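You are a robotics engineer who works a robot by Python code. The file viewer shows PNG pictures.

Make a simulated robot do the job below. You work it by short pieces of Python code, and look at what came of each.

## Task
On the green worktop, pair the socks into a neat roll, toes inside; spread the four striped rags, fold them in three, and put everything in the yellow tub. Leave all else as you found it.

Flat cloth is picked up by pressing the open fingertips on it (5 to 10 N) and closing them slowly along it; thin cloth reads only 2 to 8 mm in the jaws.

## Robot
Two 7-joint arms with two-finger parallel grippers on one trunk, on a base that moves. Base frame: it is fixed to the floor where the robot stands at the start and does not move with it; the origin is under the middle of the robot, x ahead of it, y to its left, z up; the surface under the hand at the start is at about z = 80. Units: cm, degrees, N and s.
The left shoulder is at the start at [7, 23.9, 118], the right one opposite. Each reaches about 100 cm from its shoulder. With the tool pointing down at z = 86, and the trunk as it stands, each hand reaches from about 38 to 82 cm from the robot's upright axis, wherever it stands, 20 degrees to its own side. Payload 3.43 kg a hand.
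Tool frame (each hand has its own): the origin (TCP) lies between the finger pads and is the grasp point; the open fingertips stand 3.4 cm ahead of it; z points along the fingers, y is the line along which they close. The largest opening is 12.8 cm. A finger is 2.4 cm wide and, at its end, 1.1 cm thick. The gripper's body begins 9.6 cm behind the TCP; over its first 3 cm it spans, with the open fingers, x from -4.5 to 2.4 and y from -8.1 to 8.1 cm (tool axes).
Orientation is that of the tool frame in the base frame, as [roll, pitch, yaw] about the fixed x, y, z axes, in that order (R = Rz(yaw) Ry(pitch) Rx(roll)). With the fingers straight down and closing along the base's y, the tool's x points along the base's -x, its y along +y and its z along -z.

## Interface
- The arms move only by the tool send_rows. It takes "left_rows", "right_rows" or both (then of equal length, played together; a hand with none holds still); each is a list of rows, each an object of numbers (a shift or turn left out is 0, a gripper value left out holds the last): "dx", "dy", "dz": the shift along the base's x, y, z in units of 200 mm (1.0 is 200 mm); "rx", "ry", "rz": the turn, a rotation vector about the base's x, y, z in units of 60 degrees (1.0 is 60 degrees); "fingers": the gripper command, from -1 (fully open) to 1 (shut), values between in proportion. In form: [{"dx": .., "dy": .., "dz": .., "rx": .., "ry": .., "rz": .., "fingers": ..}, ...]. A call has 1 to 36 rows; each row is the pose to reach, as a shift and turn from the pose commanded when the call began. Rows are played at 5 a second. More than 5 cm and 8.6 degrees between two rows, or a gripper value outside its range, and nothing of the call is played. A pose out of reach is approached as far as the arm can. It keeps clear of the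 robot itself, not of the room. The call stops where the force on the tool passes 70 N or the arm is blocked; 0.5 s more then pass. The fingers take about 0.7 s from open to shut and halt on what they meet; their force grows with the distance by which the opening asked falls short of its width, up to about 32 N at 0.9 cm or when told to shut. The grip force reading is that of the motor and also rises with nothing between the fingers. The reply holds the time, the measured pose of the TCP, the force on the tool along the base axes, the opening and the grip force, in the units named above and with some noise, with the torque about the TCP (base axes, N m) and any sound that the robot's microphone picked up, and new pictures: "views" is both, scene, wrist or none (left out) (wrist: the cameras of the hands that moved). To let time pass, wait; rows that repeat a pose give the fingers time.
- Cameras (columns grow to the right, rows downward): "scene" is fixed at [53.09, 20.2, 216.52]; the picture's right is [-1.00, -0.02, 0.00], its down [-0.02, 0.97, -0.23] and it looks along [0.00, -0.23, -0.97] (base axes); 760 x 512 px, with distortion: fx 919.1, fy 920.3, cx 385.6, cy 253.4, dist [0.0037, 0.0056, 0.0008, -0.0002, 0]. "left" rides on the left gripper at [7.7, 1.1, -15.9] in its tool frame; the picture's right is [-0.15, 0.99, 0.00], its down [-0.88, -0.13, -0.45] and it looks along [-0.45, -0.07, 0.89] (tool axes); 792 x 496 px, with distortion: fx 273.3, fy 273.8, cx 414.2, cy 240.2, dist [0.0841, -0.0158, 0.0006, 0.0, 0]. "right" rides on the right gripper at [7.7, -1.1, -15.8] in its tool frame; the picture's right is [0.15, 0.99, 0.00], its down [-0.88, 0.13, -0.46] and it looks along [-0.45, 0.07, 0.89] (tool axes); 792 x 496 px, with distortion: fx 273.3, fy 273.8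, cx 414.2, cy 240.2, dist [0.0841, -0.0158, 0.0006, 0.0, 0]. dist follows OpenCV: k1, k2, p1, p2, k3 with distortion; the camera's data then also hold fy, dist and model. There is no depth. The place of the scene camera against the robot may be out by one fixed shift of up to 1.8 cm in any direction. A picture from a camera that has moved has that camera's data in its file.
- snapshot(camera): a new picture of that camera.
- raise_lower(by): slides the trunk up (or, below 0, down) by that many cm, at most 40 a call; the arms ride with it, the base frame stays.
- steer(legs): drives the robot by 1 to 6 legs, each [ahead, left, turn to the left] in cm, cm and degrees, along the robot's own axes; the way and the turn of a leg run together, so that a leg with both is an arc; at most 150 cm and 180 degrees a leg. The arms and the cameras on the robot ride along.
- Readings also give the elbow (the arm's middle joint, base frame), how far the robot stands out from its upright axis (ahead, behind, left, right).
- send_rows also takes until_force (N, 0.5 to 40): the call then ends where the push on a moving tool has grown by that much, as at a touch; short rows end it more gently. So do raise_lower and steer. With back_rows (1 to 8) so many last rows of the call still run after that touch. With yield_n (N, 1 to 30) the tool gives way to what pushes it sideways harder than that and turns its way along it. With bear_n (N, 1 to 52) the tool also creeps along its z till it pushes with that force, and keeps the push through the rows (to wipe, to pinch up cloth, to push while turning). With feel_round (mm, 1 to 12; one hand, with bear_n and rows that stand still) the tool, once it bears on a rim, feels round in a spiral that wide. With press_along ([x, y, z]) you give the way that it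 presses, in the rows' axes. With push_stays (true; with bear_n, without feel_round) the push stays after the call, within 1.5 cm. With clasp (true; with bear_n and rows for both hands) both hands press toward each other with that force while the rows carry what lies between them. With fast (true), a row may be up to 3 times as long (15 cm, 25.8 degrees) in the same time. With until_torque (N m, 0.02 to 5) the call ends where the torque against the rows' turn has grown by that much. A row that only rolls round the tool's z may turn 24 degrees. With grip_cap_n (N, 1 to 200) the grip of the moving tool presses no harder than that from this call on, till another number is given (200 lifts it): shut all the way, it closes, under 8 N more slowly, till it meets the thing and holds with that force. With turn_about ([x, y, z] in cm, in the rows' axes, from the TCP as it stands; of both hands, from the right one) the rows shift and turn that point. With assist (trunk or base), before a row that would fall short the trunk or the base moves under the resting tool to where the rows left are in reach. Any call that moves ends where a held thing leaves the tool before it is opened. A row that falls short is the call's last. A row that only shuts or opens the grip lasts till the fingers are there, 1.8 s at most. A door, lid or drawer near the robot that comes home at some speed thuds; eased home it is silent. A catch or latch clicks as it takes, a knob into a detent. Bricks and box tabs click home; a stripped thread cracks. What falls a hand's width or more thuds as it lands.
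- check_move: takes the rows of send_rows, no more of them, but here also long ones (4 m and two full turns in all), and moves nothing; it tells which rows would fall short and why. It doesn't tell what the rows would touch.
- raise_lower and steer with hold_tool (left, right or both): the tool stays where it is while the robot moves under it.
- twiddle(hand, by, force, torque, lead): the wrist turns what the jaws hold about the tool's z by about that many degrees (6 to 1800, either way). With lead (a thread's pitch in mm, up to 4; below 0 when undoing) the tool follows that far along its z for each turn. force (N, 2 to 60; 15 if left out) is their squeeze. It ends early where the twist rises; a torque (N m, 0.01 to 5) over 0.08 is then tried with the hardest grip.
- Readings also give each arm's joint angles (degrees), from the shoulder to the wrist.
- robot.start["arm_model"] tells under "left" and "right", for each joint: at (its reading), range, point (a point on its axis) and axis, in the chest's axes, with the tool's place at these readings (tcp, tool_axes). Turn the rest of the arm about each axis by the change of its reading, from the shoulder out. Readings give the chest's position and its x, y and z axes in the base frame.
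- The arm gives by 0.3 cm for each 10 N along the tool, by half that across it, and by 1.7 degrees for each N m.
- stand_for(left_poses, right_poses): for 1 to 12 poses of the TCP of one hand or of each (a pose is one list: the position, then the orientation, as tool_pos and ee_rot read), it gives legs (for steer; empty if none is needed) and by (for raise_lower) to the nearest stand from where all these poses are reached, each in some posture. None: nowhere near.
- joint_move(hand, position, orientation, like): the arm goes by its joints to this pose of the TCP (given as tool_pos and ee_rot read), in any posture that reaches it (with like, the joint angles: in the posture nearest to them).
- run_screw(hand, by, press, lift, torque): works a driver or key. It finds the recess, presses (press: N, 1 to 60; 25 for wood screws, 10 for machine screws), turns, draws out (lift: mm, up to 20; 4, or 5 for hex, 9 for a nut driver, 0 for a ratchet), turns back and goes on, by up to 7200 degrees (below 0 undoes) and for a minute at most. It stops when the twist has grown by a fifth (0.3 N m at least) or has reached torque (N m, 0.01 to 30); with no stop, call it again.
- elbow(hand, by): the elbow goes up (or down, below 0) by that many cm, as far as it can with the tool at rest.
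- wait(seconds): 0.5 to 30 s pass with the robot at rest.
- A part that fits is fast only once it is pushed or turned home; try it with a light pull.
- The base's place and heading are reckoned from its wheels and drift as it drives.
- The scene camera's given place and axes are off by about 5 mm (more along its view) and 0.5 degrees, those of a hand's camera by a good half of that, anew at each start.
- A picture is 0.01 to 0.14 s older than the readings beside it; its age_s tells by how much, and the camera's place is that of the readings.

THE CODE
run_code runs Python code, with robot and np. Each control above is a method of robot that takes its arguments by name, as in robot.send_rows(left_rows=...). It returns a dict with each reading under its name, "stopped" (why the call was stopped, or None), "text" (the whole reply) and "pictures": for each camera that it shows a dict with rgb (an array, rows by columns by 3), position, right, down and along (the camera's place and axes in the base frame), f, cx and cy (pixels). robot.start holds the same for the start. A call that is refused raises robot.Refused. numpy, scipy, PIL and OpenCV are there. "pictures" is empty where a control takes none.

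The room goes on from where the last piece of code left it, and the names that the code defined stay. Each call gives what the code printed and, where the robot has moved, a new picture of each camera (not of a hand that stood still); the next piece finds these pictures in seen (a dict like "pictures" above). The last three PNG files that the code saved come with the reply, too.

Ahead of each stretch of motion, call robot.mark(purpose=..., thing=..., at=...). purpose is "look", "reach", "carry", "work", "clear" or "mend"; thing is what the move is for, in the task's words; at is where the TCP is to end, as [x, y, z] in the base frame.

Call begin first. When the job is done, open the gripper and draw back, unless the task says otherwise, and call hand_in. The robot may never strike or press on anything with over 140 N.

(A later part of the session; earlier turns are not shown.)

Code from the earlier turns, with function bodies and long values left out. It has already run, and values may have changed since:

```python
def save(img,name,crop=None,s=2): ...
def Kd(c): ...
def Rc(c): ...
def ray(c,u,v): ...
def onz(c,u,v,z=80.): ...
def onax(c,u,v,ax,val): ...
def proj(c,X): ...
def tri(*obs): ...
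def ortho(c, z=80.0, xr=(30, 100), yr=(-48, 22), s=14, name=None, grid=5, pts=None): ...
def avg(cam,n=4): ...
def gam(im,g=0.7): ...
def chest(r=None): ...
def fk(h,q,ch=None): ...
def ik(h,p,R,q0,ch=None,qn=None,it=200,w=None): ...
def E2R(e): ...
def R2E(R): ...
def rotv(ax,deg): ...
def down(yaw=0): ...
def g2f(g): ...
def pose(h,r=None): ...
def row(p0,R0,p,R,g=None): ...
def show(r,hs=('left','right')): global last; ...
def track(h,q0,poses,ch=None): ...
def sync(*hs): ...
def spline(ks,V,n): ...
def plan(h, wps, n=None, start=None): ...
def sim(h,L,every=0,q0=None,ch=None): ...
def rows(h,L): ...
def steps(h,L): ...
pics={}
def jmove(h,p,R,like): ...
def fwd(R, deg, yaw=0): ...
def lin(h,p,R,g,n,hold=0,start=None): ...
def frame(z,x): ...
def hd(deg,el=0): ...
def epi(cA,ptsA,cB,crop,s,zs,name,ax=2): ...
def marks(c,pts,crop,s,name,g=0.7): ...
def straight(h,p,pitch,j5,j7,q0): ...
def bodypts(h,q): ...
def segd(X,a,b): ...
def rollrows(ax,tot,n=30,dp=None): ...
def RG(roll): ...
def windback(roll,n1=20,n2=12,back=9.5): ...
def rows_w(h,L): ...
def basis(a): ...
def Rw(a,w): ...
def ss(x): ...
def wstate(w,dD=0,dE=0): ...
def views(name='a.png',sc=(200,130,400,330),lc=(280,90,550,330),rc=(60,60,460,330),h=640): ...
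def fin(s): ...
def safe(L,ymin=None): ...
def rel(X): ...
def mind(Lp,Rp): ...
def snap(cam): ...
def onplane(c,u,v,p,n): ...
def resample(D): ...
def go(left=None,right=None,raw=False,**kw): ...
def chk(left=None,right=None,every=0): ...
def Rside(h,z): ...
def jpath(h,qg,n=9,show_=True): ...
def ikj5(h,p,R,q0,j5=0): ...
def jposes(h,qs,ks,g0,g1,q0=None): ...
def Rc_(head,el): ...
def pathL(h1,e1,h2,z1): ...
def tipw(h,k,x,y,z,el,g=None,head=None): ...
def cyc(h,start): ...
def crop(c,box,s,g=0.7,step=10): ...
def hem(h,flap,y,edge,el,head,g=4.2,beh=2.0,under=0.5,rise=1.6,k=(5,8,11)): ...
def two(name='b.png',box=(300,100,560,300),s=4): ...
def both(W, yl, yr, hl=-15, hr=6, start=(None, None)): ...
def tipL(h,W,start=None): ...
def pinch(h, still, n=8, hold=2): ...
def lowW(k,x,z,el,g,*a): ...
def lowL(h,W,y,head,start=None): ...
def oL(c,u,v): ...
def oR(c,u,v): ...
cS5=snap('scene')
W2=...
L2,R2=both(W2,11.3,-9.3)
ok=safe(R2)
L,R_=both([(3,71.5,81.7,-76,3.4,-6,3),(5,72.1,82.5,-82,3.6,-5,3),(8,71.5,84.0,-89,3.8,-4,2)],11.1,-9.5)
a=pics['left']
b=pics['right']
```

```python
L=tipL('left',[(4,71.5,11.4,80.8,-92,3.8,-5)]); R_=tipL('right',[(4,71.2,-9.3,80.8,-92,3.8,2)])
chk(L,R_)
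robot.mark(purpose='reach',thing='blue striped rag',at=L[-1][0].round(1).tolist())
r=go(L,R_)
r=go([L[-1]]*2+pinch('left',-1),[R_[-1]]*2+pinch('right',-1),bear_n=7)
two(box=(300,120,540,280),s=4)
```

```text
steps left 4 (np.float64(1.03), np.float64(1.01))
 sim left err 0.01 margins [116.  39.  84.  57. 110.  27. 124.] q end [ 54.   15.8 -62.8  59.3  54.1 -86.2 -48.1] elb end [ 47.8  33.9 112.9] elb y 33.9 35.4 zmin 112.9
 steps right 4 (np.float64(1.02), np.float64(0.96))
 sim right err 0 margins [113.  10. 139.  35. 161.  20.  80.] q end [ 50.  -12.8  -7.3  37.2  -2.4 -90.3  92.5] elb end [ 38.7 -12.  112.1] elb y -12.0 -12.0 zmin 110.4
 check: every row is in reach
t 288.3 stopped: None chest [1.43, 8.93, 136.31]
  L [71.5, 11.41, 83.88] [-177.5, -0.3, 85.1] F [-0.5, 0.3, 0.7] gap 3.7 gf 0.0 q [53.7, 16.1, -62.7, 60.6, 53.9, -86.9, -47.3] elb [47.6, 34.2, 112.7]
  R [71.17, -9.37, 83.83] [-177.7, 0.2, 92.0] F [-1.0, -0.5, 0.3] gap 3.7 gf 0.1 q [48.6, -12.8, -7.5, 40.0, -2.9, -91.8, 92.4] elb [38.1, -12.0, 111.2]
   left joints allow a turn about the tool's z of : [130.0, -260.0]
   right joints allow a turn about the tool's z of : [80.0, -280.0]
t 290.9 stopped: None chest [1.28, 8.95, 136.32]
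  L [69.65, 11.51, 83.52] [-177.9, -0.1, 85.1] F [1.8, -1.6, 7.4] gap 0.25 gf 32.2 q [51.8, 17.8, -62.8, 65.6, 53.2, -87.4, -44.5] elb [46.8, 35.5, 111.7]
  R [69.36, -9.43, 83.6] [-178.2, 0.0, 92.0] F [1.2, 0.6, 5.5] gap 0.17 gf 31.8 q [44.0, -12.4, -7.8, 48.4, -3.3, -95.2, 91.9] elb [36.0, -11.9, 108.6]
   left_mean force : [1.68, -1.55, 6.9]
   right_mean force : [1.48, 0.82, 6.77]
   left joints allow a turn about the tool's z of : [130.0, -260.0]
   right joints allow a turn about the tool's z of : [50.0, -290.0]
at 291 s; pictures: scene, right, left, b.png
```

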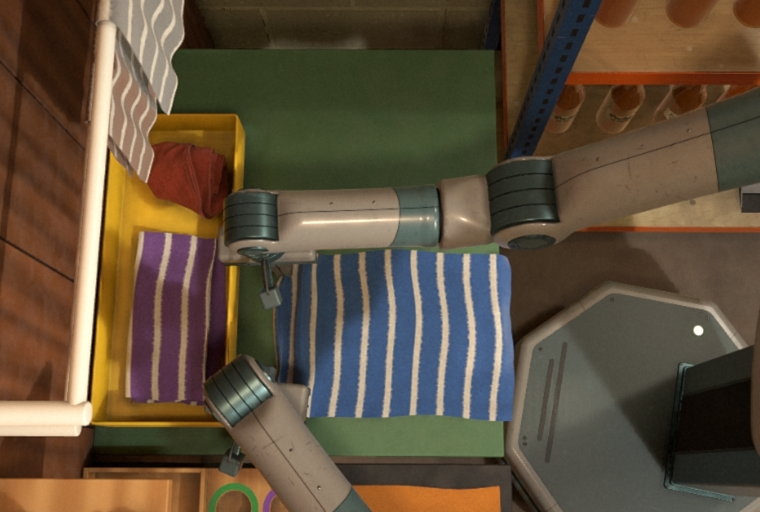

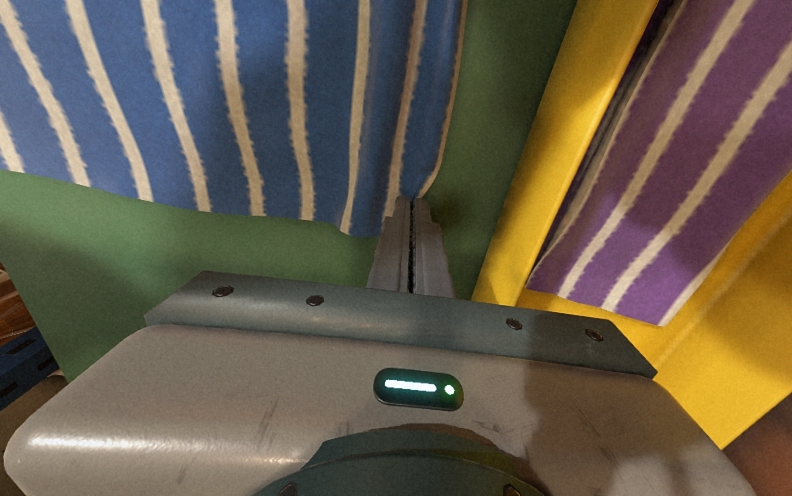

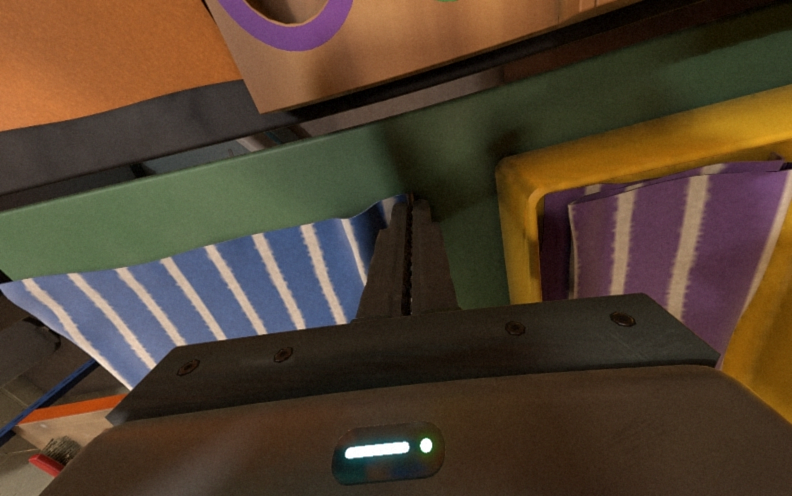

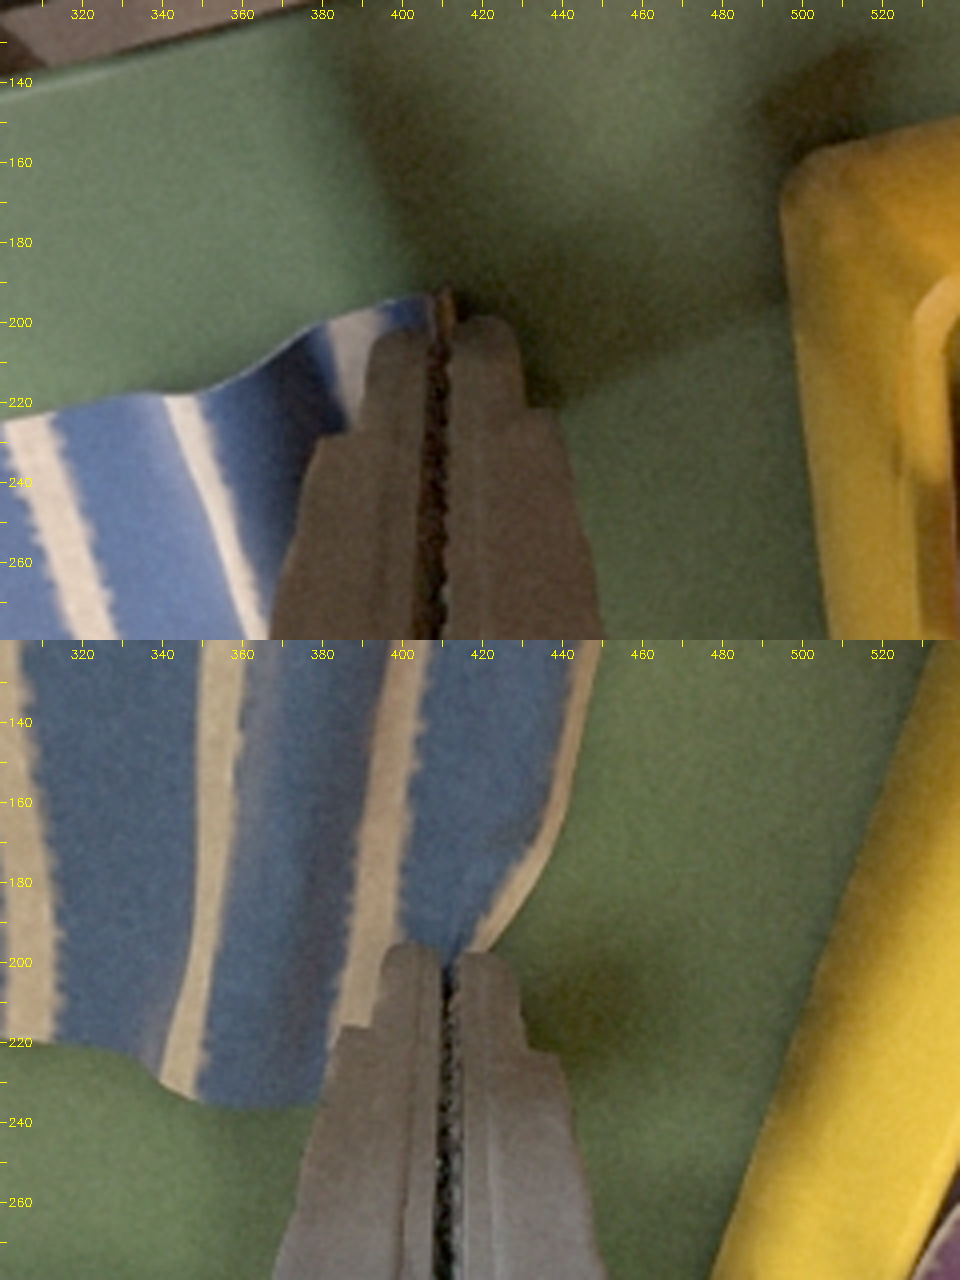

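```python
def fold(xl,xr,xl0,xr0,yl,yr,prof,hl,hr):
    out=[]
    for h,x1,x0,y,hh in(('left',xl,xl0,yl,hl),('right',xr,xr0,yr,hr)):
        out.append(tipL(h,[(k,x0+(x1-x0)*s,y,z,el,0,hh[0]+(hh[1]-hh[0])*s) for k,s,z,el in prof]))
    return out
prof1=[(2,0.03,82.3,-90),(5,0.19,85.4,-80),(9,0.53,86.6,-66),(13,0.86,84.4,-56),(16,1,82.0,-52)]
L,R_=fold(50.4,50.1,69.6,69.4,11.45,-9.35,prof1,(-5,-8),(2,3))
chk(L,R_); ok=safe(R_)
robot.mark(purpose='work',thing='blue striped rag',at=L[-1][0].round(1).tolist())
r=go(L[:5],R_[:5])
two(box=(300,120,540,280),s=4)
```

```text
steps left 16 (np.float64(1.97), np.float64(3.77))
 sim left err 0 margins [ 95.  41.  67.  22. 111.  23. 128.] q end [ 29.2  31.9 -80.4 122.   -3.8 -90.6  -6.4] elb end [ 34.1  47.6 103.4] elb y 35.8 47.6 zmin 103.4
 steps right 16 (np.float64(1.98), np.float64(3.81))
 sim right err 0.01 margins [ 58.  11. 131.  25. 158.  12.  80.] q end [ -8.   -2.9 -15.8 119.1  -5.4 -74.1  90.1] elb end [  1.2 -12.3  93.6] elb y -12.3 -11.1 zmin 93.6
 check: every row is in reach
 shelf clearance 13.2 elbow end [  1.2 -12.3  93.6]
t 292.5 stopped: None chest [1.36, 8.95, 136.32]
  L [65.28, 11.61, 88.39] [170.5, -0.3, 84.4] F [-0.4, 0.1, 0.4] gap 0.25 gf 31.9 q [48.1, 25.7, -63.7, 92.2, 44.4, -90.8, -30.1] elb [44.8, 41.6, 110.8]
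  R [65.01, -9.41, 88.36] [170.5, 0.2, 92.1] F [0.4, 0.8, -0.2] gap 0.17 gf 32.6 q [30.1, -11.3, -10.3, 81.4, -5.1, -103.4, 90.3] elb [28.4, -11.2, 101.7]
   left joints allow a turn about the tool's z of : [160.0, -230.0]
   right joints allow a turn about the tool's z of : [0.0, -310.0]
at 293 s; pictures: scene, right, left, b.png
```

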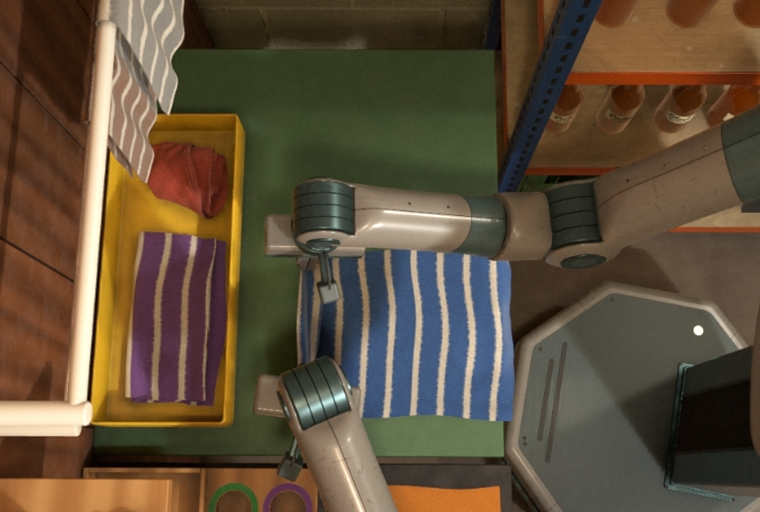

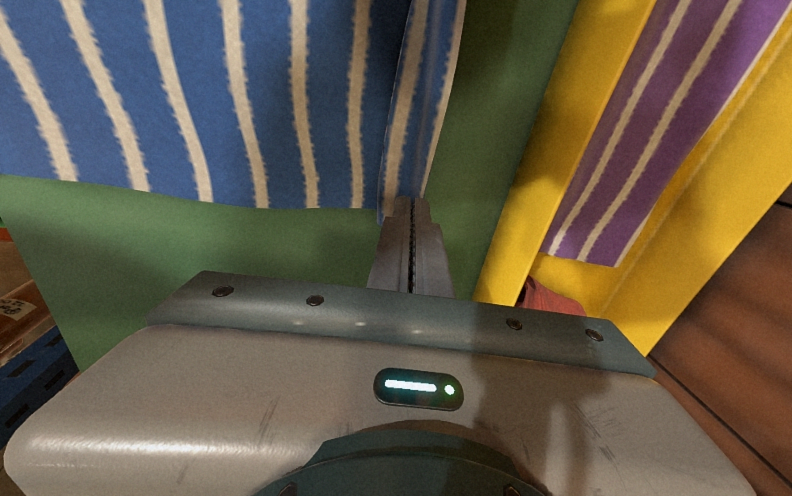

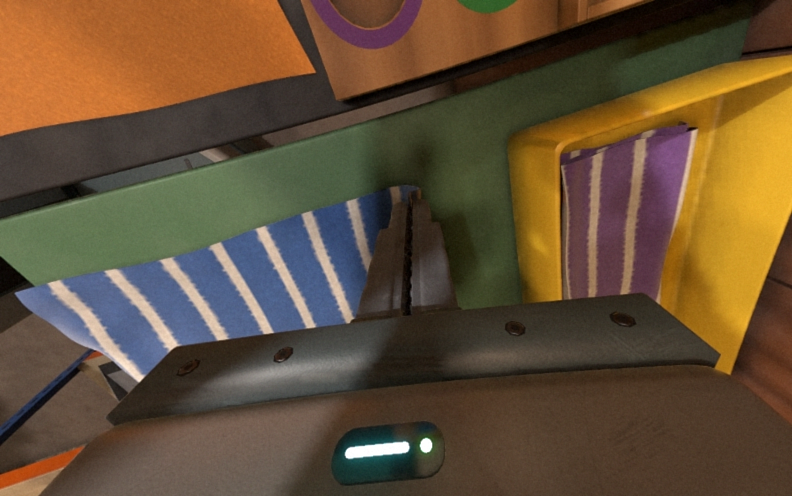

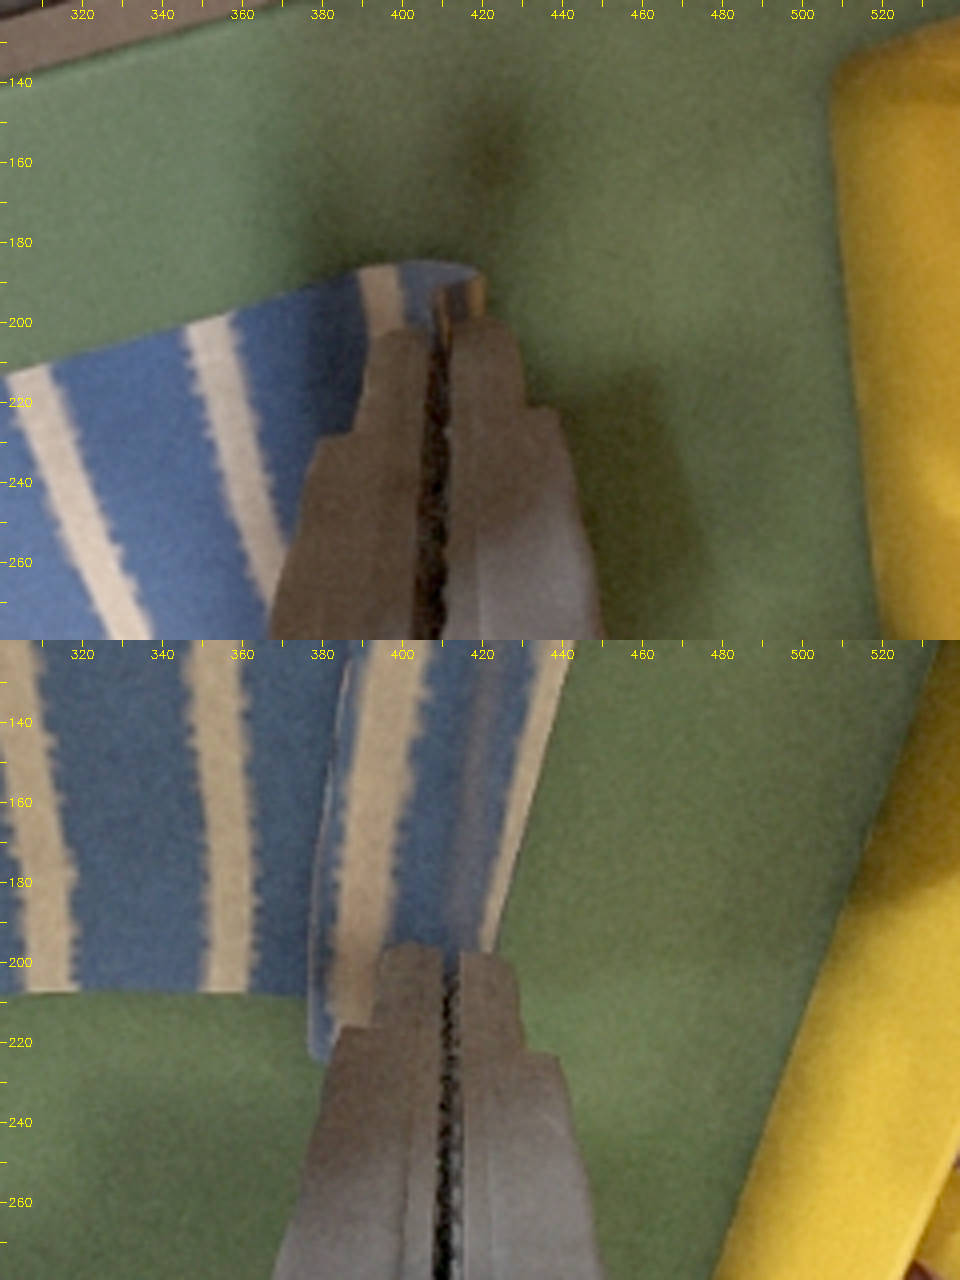

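```python
r=go(L[5:],R_[5:])
ortho(snap('scene'),80.5,(28,82),(-22,22),20,'a.png')
two(box=(300,100,540,280),s=4)
```

```text
t 296.0 stopped: None chest [1.06, 8.97, 136.32]
  L [48.23, 11.87, 84.34] [142.2, -0.5, 81.8] F [-0.9, -0.5, -0.1] gap 0.25 gf 32.7 q [28.2, 31.8, -79.9, 122.2, -4.5, -90.9, -7.3] elb [33.6, 47.6, 103.1]
  R [47.87, -9.53, 84.24] [142.6, 0.3, 92.9] F [0.5, 2.3, -1.5] gap 0.17 gf 32.2 q [-7.9, -1.2, -17.3, 119.2, -5.6, -74.4, 92.4] elb [1.0, -13.5, 93.49]
   left joints allow a turn about the tool's z of : [230.0, -190.0]
   right joints allow a turn about the tool's z of : [20.0, -360.0]
at 296 s; pictures: scene, right, left, a.png, b.png
```

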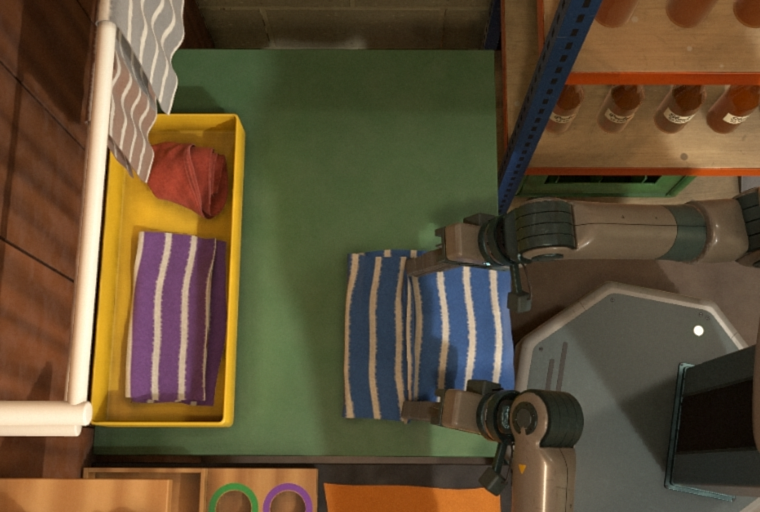

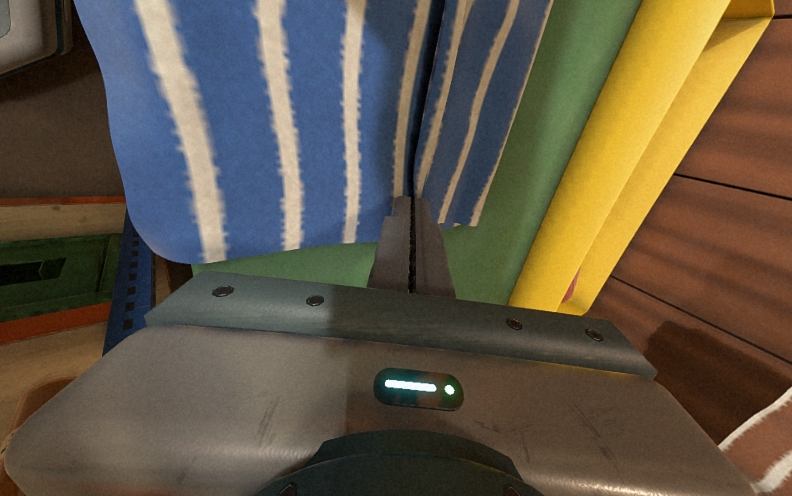

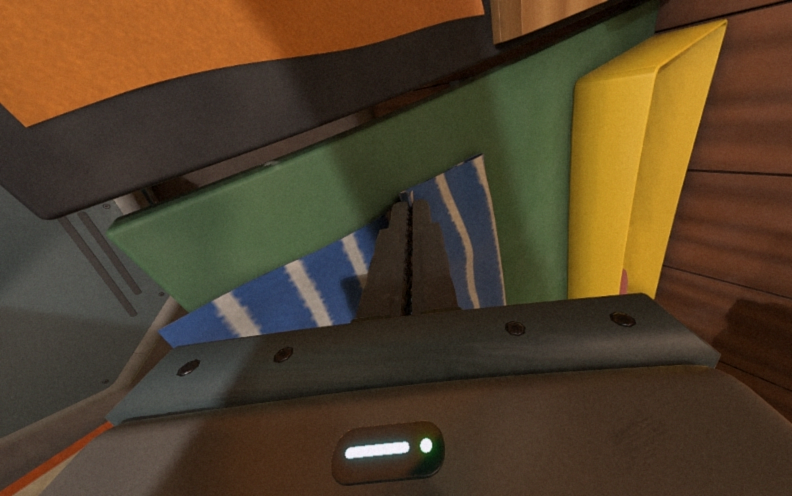

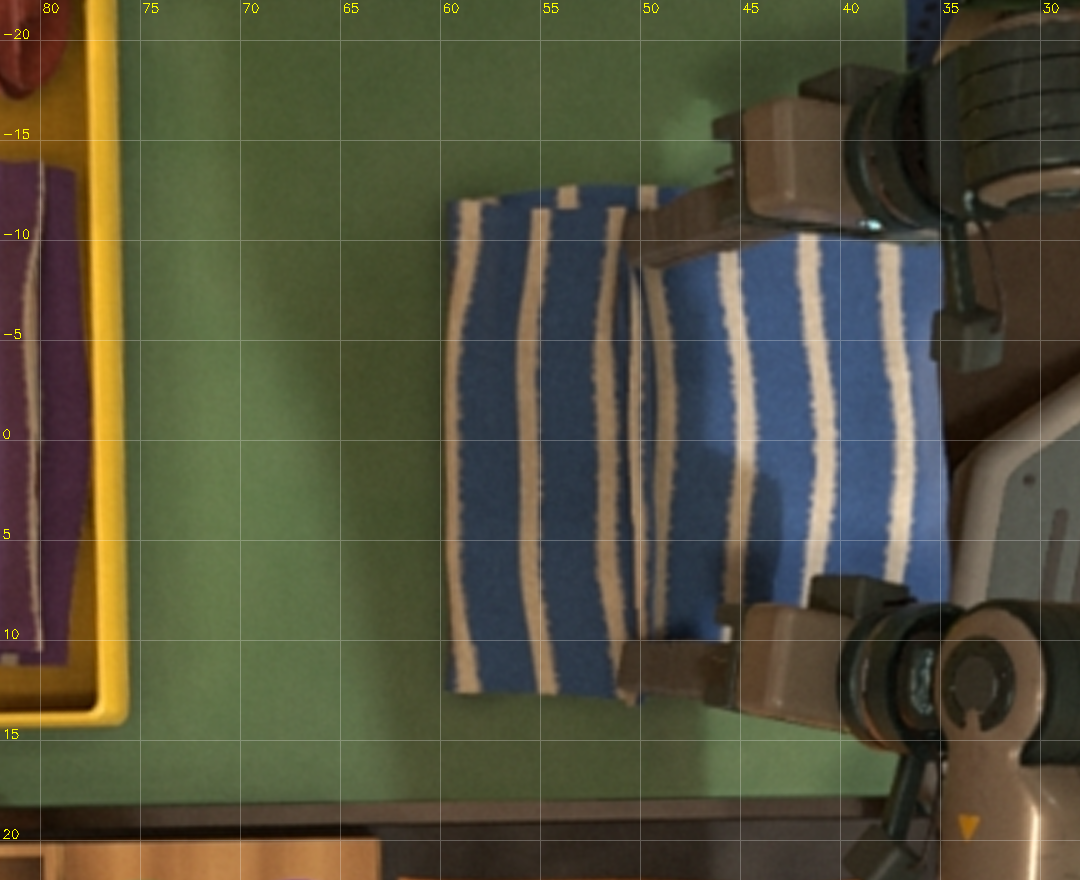

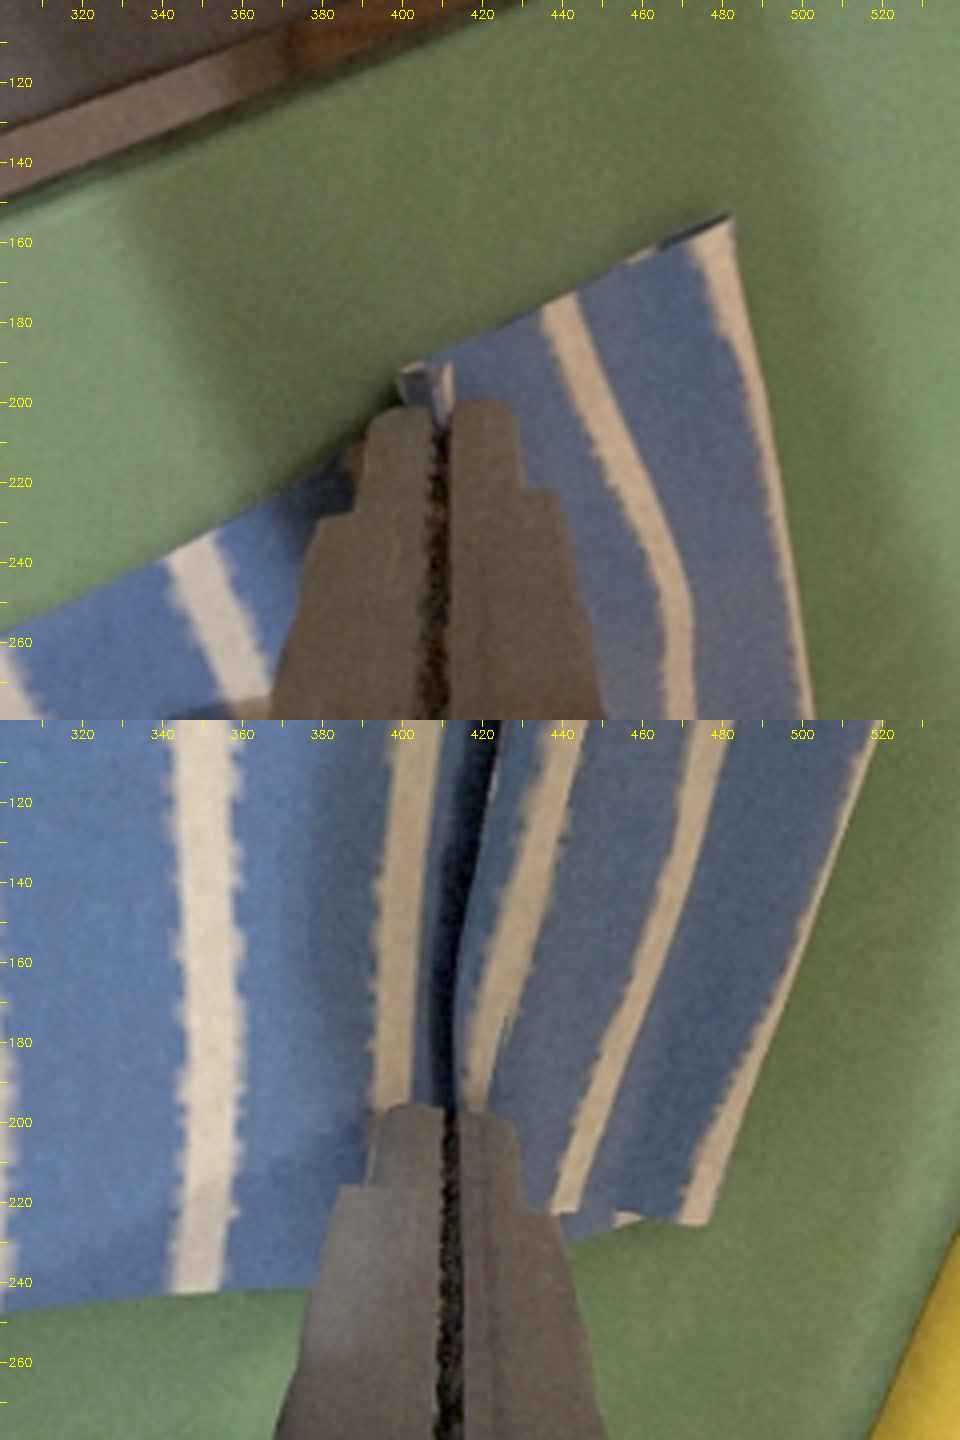

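```python
robot.mark(purpose='reach',thing='blue striped rag',at=[58.4,10.9,84.1])
L=tipL('left',[(2,51.3,11.45,82.6,-52,3.0,-8),(5,48.9,11.45,83.1,-52,3.2,-8),(8,50,11.3,86.2,-60,3.5,-6),(14,57.4,11.0,84,-84,3.8,-3)])
R_=tipL('right',[(2,51.0,-9.35,82.6,-52,3.0,3),(5,48.7,-9.35,83.1,-52,3.2,3),(8,50,-9.5,86.2,-60,3.5,3),(14,57.3,-10.0,84,-84,3.8,3)])
chk(L,R_)
r=go(L,R_)
ortho(snap('scene'),80.5,(28,82),(-22,22),20,'a.png')
two(box=(250,100,540,280),s=4)
```

```text
steps left 14 (np.float64(1.94), np.float64(5.07))
 sim left err 0.01 margins [ 94.  49.  67.  17. 121.  15. 150.] q end [ 41.6  25.7 -62.1 101.5  42.9 -96.9 -22.3] elb end [ 41.6  42.2 107.6] elb y 42.2 47.6 zmin 103.0
 steps right 14 (np.float64(1.91), np.float64(5.04))
 sim right err 0 margins [ 57.  14. 130.  20. 159.   4.  80.] q end [  22.2   -8.5  -12.7   93.4   -3.2 -111.    90.4] elb end [ 23.1 -12.2  98.5] elb y -13.5 -12.2 zmin 93.5
 check: every row is in reach
t 299.4 stopped: None chest [1.27, 8.95, 136.35]
  L [56.92, 11.14, 87.08] [174.3, -0.1, 86.8] F [-0.7, -0.1, 0.4] gap 3.65 gf 0.1 q [41.1, 26.0, -62.1, 102.7, 42.6, -97.4, -21.9] elb [41.6, 42.4, 107.4]
  R [56.77, -10.1, 86.98] [174.7, 0.1, 93.0] F [-1.2, 0.5, -0.2] gap 3.88 gf 0.1 q [21.4, -8.8, -12.4, 94.5, -4.0, -111.7, 89.8] elb [22.8, -12.0, 98.2]
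   left joints allow a turn about the tool's z of : [170.0, -200.0]
   right joints allow a turn about the tool's z of : [0.0, -320.0]
at 299 s; pictures: scene, right, left, a.png, b.png
```

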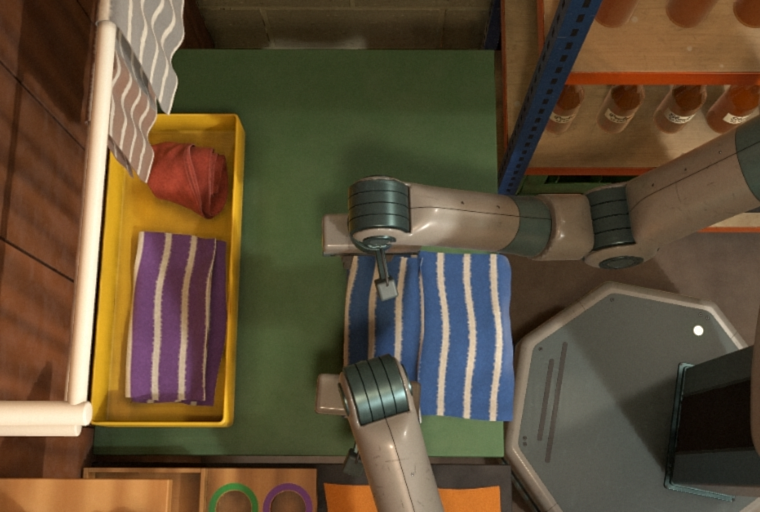

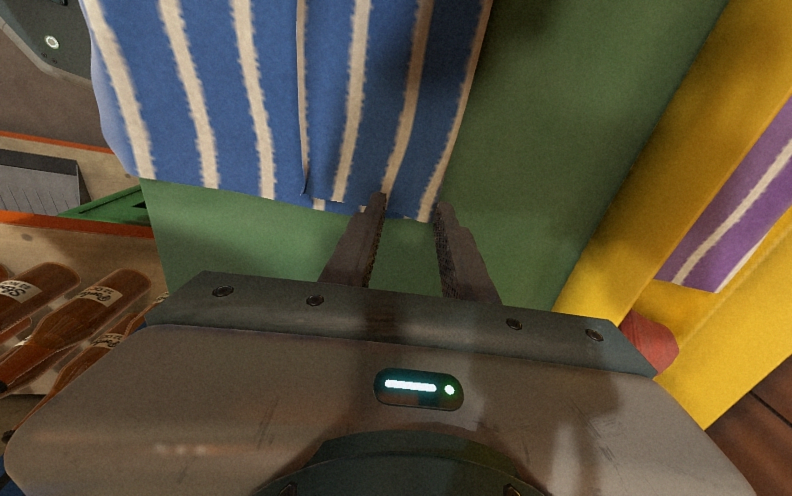

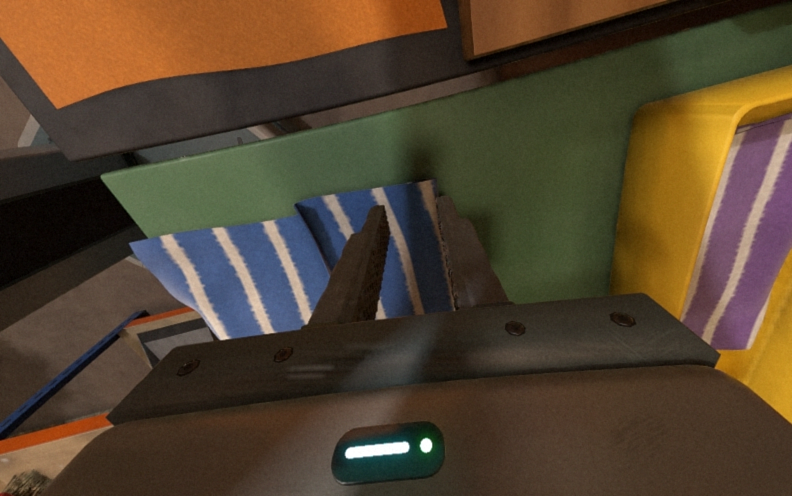

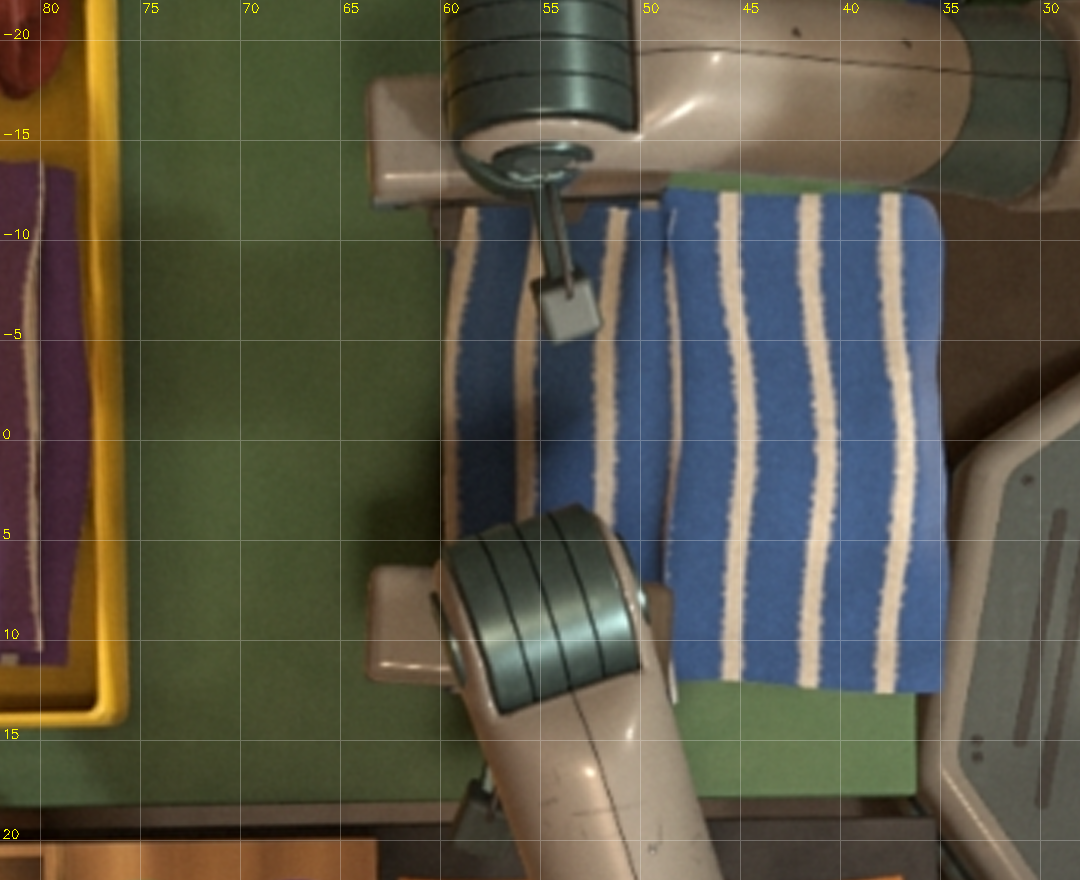

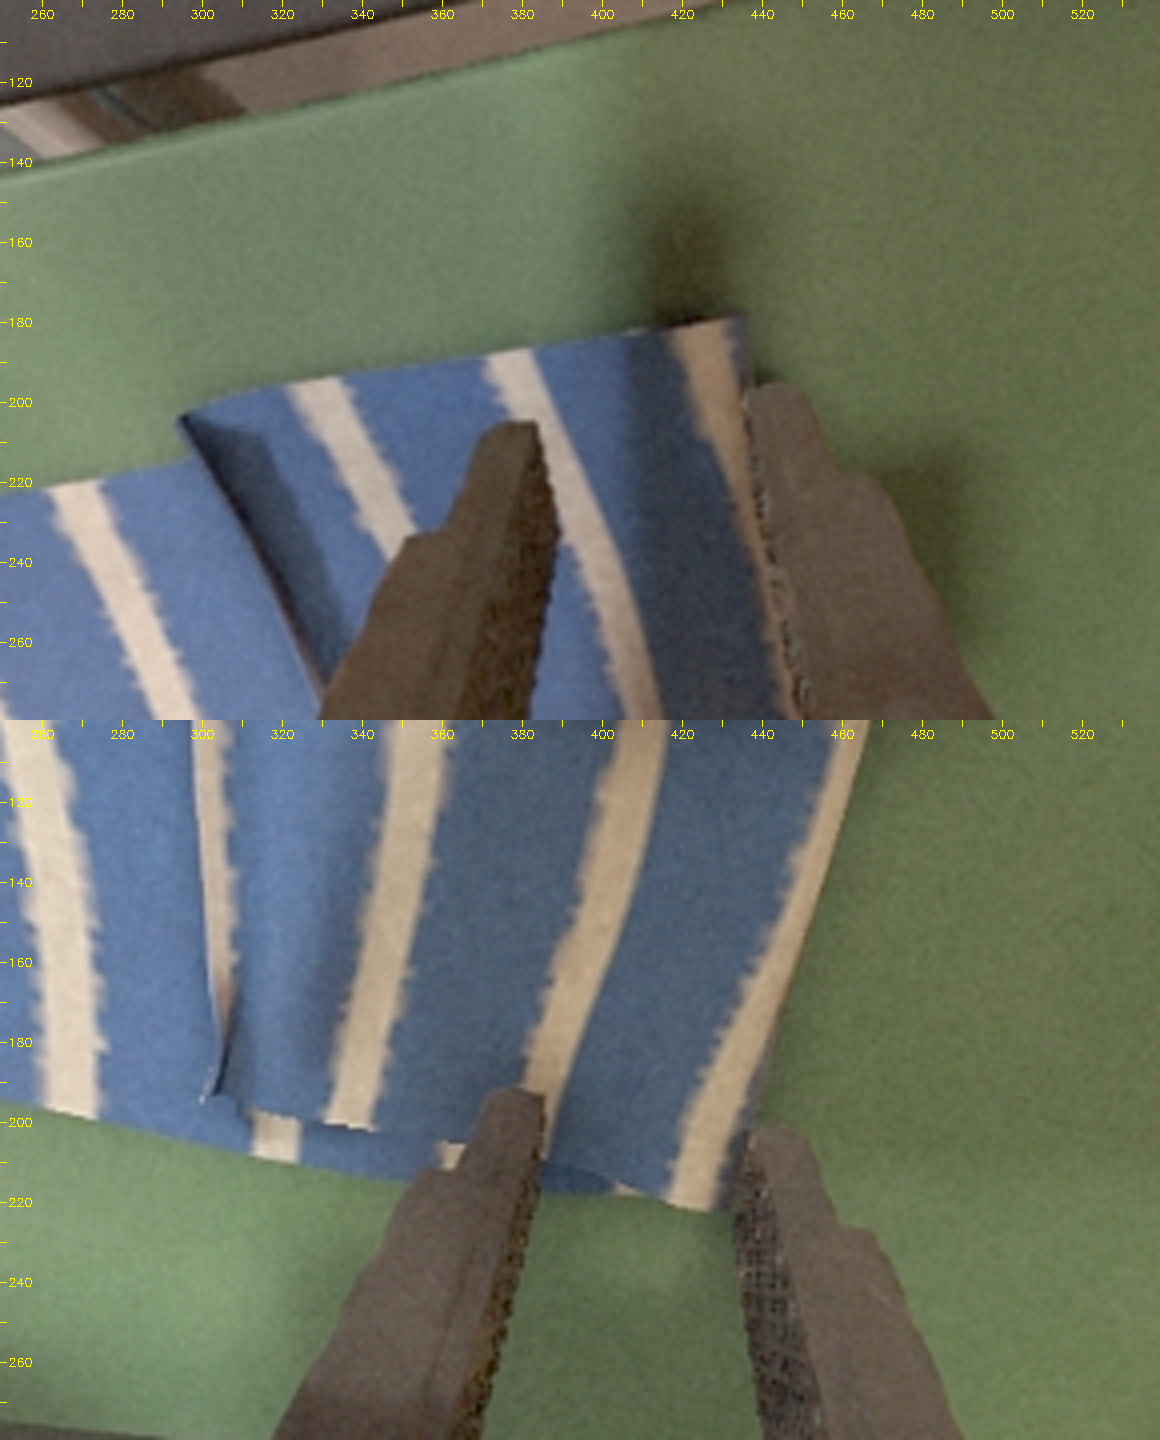

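```python
a=pics['left']; b=pics['right']
pl_=onz(a,435.5+2,178.5+1,80.6); pr_=onz(b,432+5,221+3.3,80.6); print(pl_.round(2),pr_.round(2))
xl=max(pl_[0],59.6)+0.5-1.9; xr=max(pr_[0],59.6)+0.5-1.9
L=tipL('left',[(4,xl,pl_[1]-1.8,80.9,-93,3.8,-1)]); R_=tipL('right',[(4,xr,pr_[1]+1.9,80.9,-93,3.8,2)])
chk(L,R_)
r=go(L,R_)
r=go([L[-1]]*2+pinch('left',-1),[R_[-1]]*2+pinch('right',-1),bear_n=7)
ortho(snap('scene'),80.5,(28,82),(-22,22),20,'a.png')
two(box=(280,120,540,280),s=4)
```

```text
[59.89 12.62 80.6 ] [ 59.78 -11.76  80.6 ]
 steps left 4 (np.float64(1.11), np.float64(2.94))
 sim left err 0 margins [108.  45.  85.  45. 114.  18. 144.] q end [ 42.6  22.4 -60.4  88.7  49.5 -95.7 -27.8] elb end [ 42.5  39.8 107.5] elb y 39.8 41.8 zmin 107.5
 steps right 4 (np.float64(1.11), np.float64(2.89))
 sim right err 0 margins [ 89.  13. 135.  53. 160.   4.  81.] q end [  27.6  -10.1  -10.8   78.8   -3.9 -110.9   91. ] elb end [ 26.8 -11.8 100.6] elb y -11.9 -11.8 zmin 98.8
 check: every row is in reach
t 300.7 stopped: None chest [1.32, 8.94, 136.35]
  L [58.55, 10.91, 83.95] [-176.9, -0.1, 88.7] F [-0.1, -0.5, 1.1] gap 3.65 gf 0.1 q [42.2, 22.8, -60.5, 89.9, 49.2, -96.0, -27.3] elb [42.3, 40.0, 107.4]
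  R [58.48, -9.92, 83.91] [-176.5, -0.1, 91.9] F [-0.6, 0.1, -0.5] gap 3.88 gf 0.1 q [27.1, -10.1, -10.7, 79.7, -4.1, -111.3, 90.9] elb [26.5, -11.7, 100.4]
   left joints allow a turn about the tool's z of : [160.0, -230.0]
   right joints allow a turn about the tool's z of : [10.0, -310.0]
t 303.3 stopped: None chest [1.2, 8.97, 136.35]
  L [56.75, 10.91, 83.6] [-177.1, -0.2, 88.9] F [1.6, -2.6, 6.0] gap 0.34 gf 31.7 q [40.7, 23.3, -61.0, 92.7, 48.3, -96.4, -25.3] elb [41.5, 40.5, 106.7]
  R [56.63, -9.84, 83.63] [-176.8, 0.0, 91.9] F [2.0, 2.1, 6.2] gap 0.55 gf 6.4 q [24.3, -9.9, -11.1, 83.5, -4.5, -112.3, 90.6] elb [24.8, -11.5, 99.4]
   left_mean force : [1.87, -2.6, 6.87]
   right_mean force : [2.06, 1.85, 6.34]
   left joints allow a turn about the tool's z of : [160.0, -220.0]
   right joints allow a turn about the tool's z of : [0.0, -310.0]
at 303 s; pictures: scene, right, left, a.png, b.png
```

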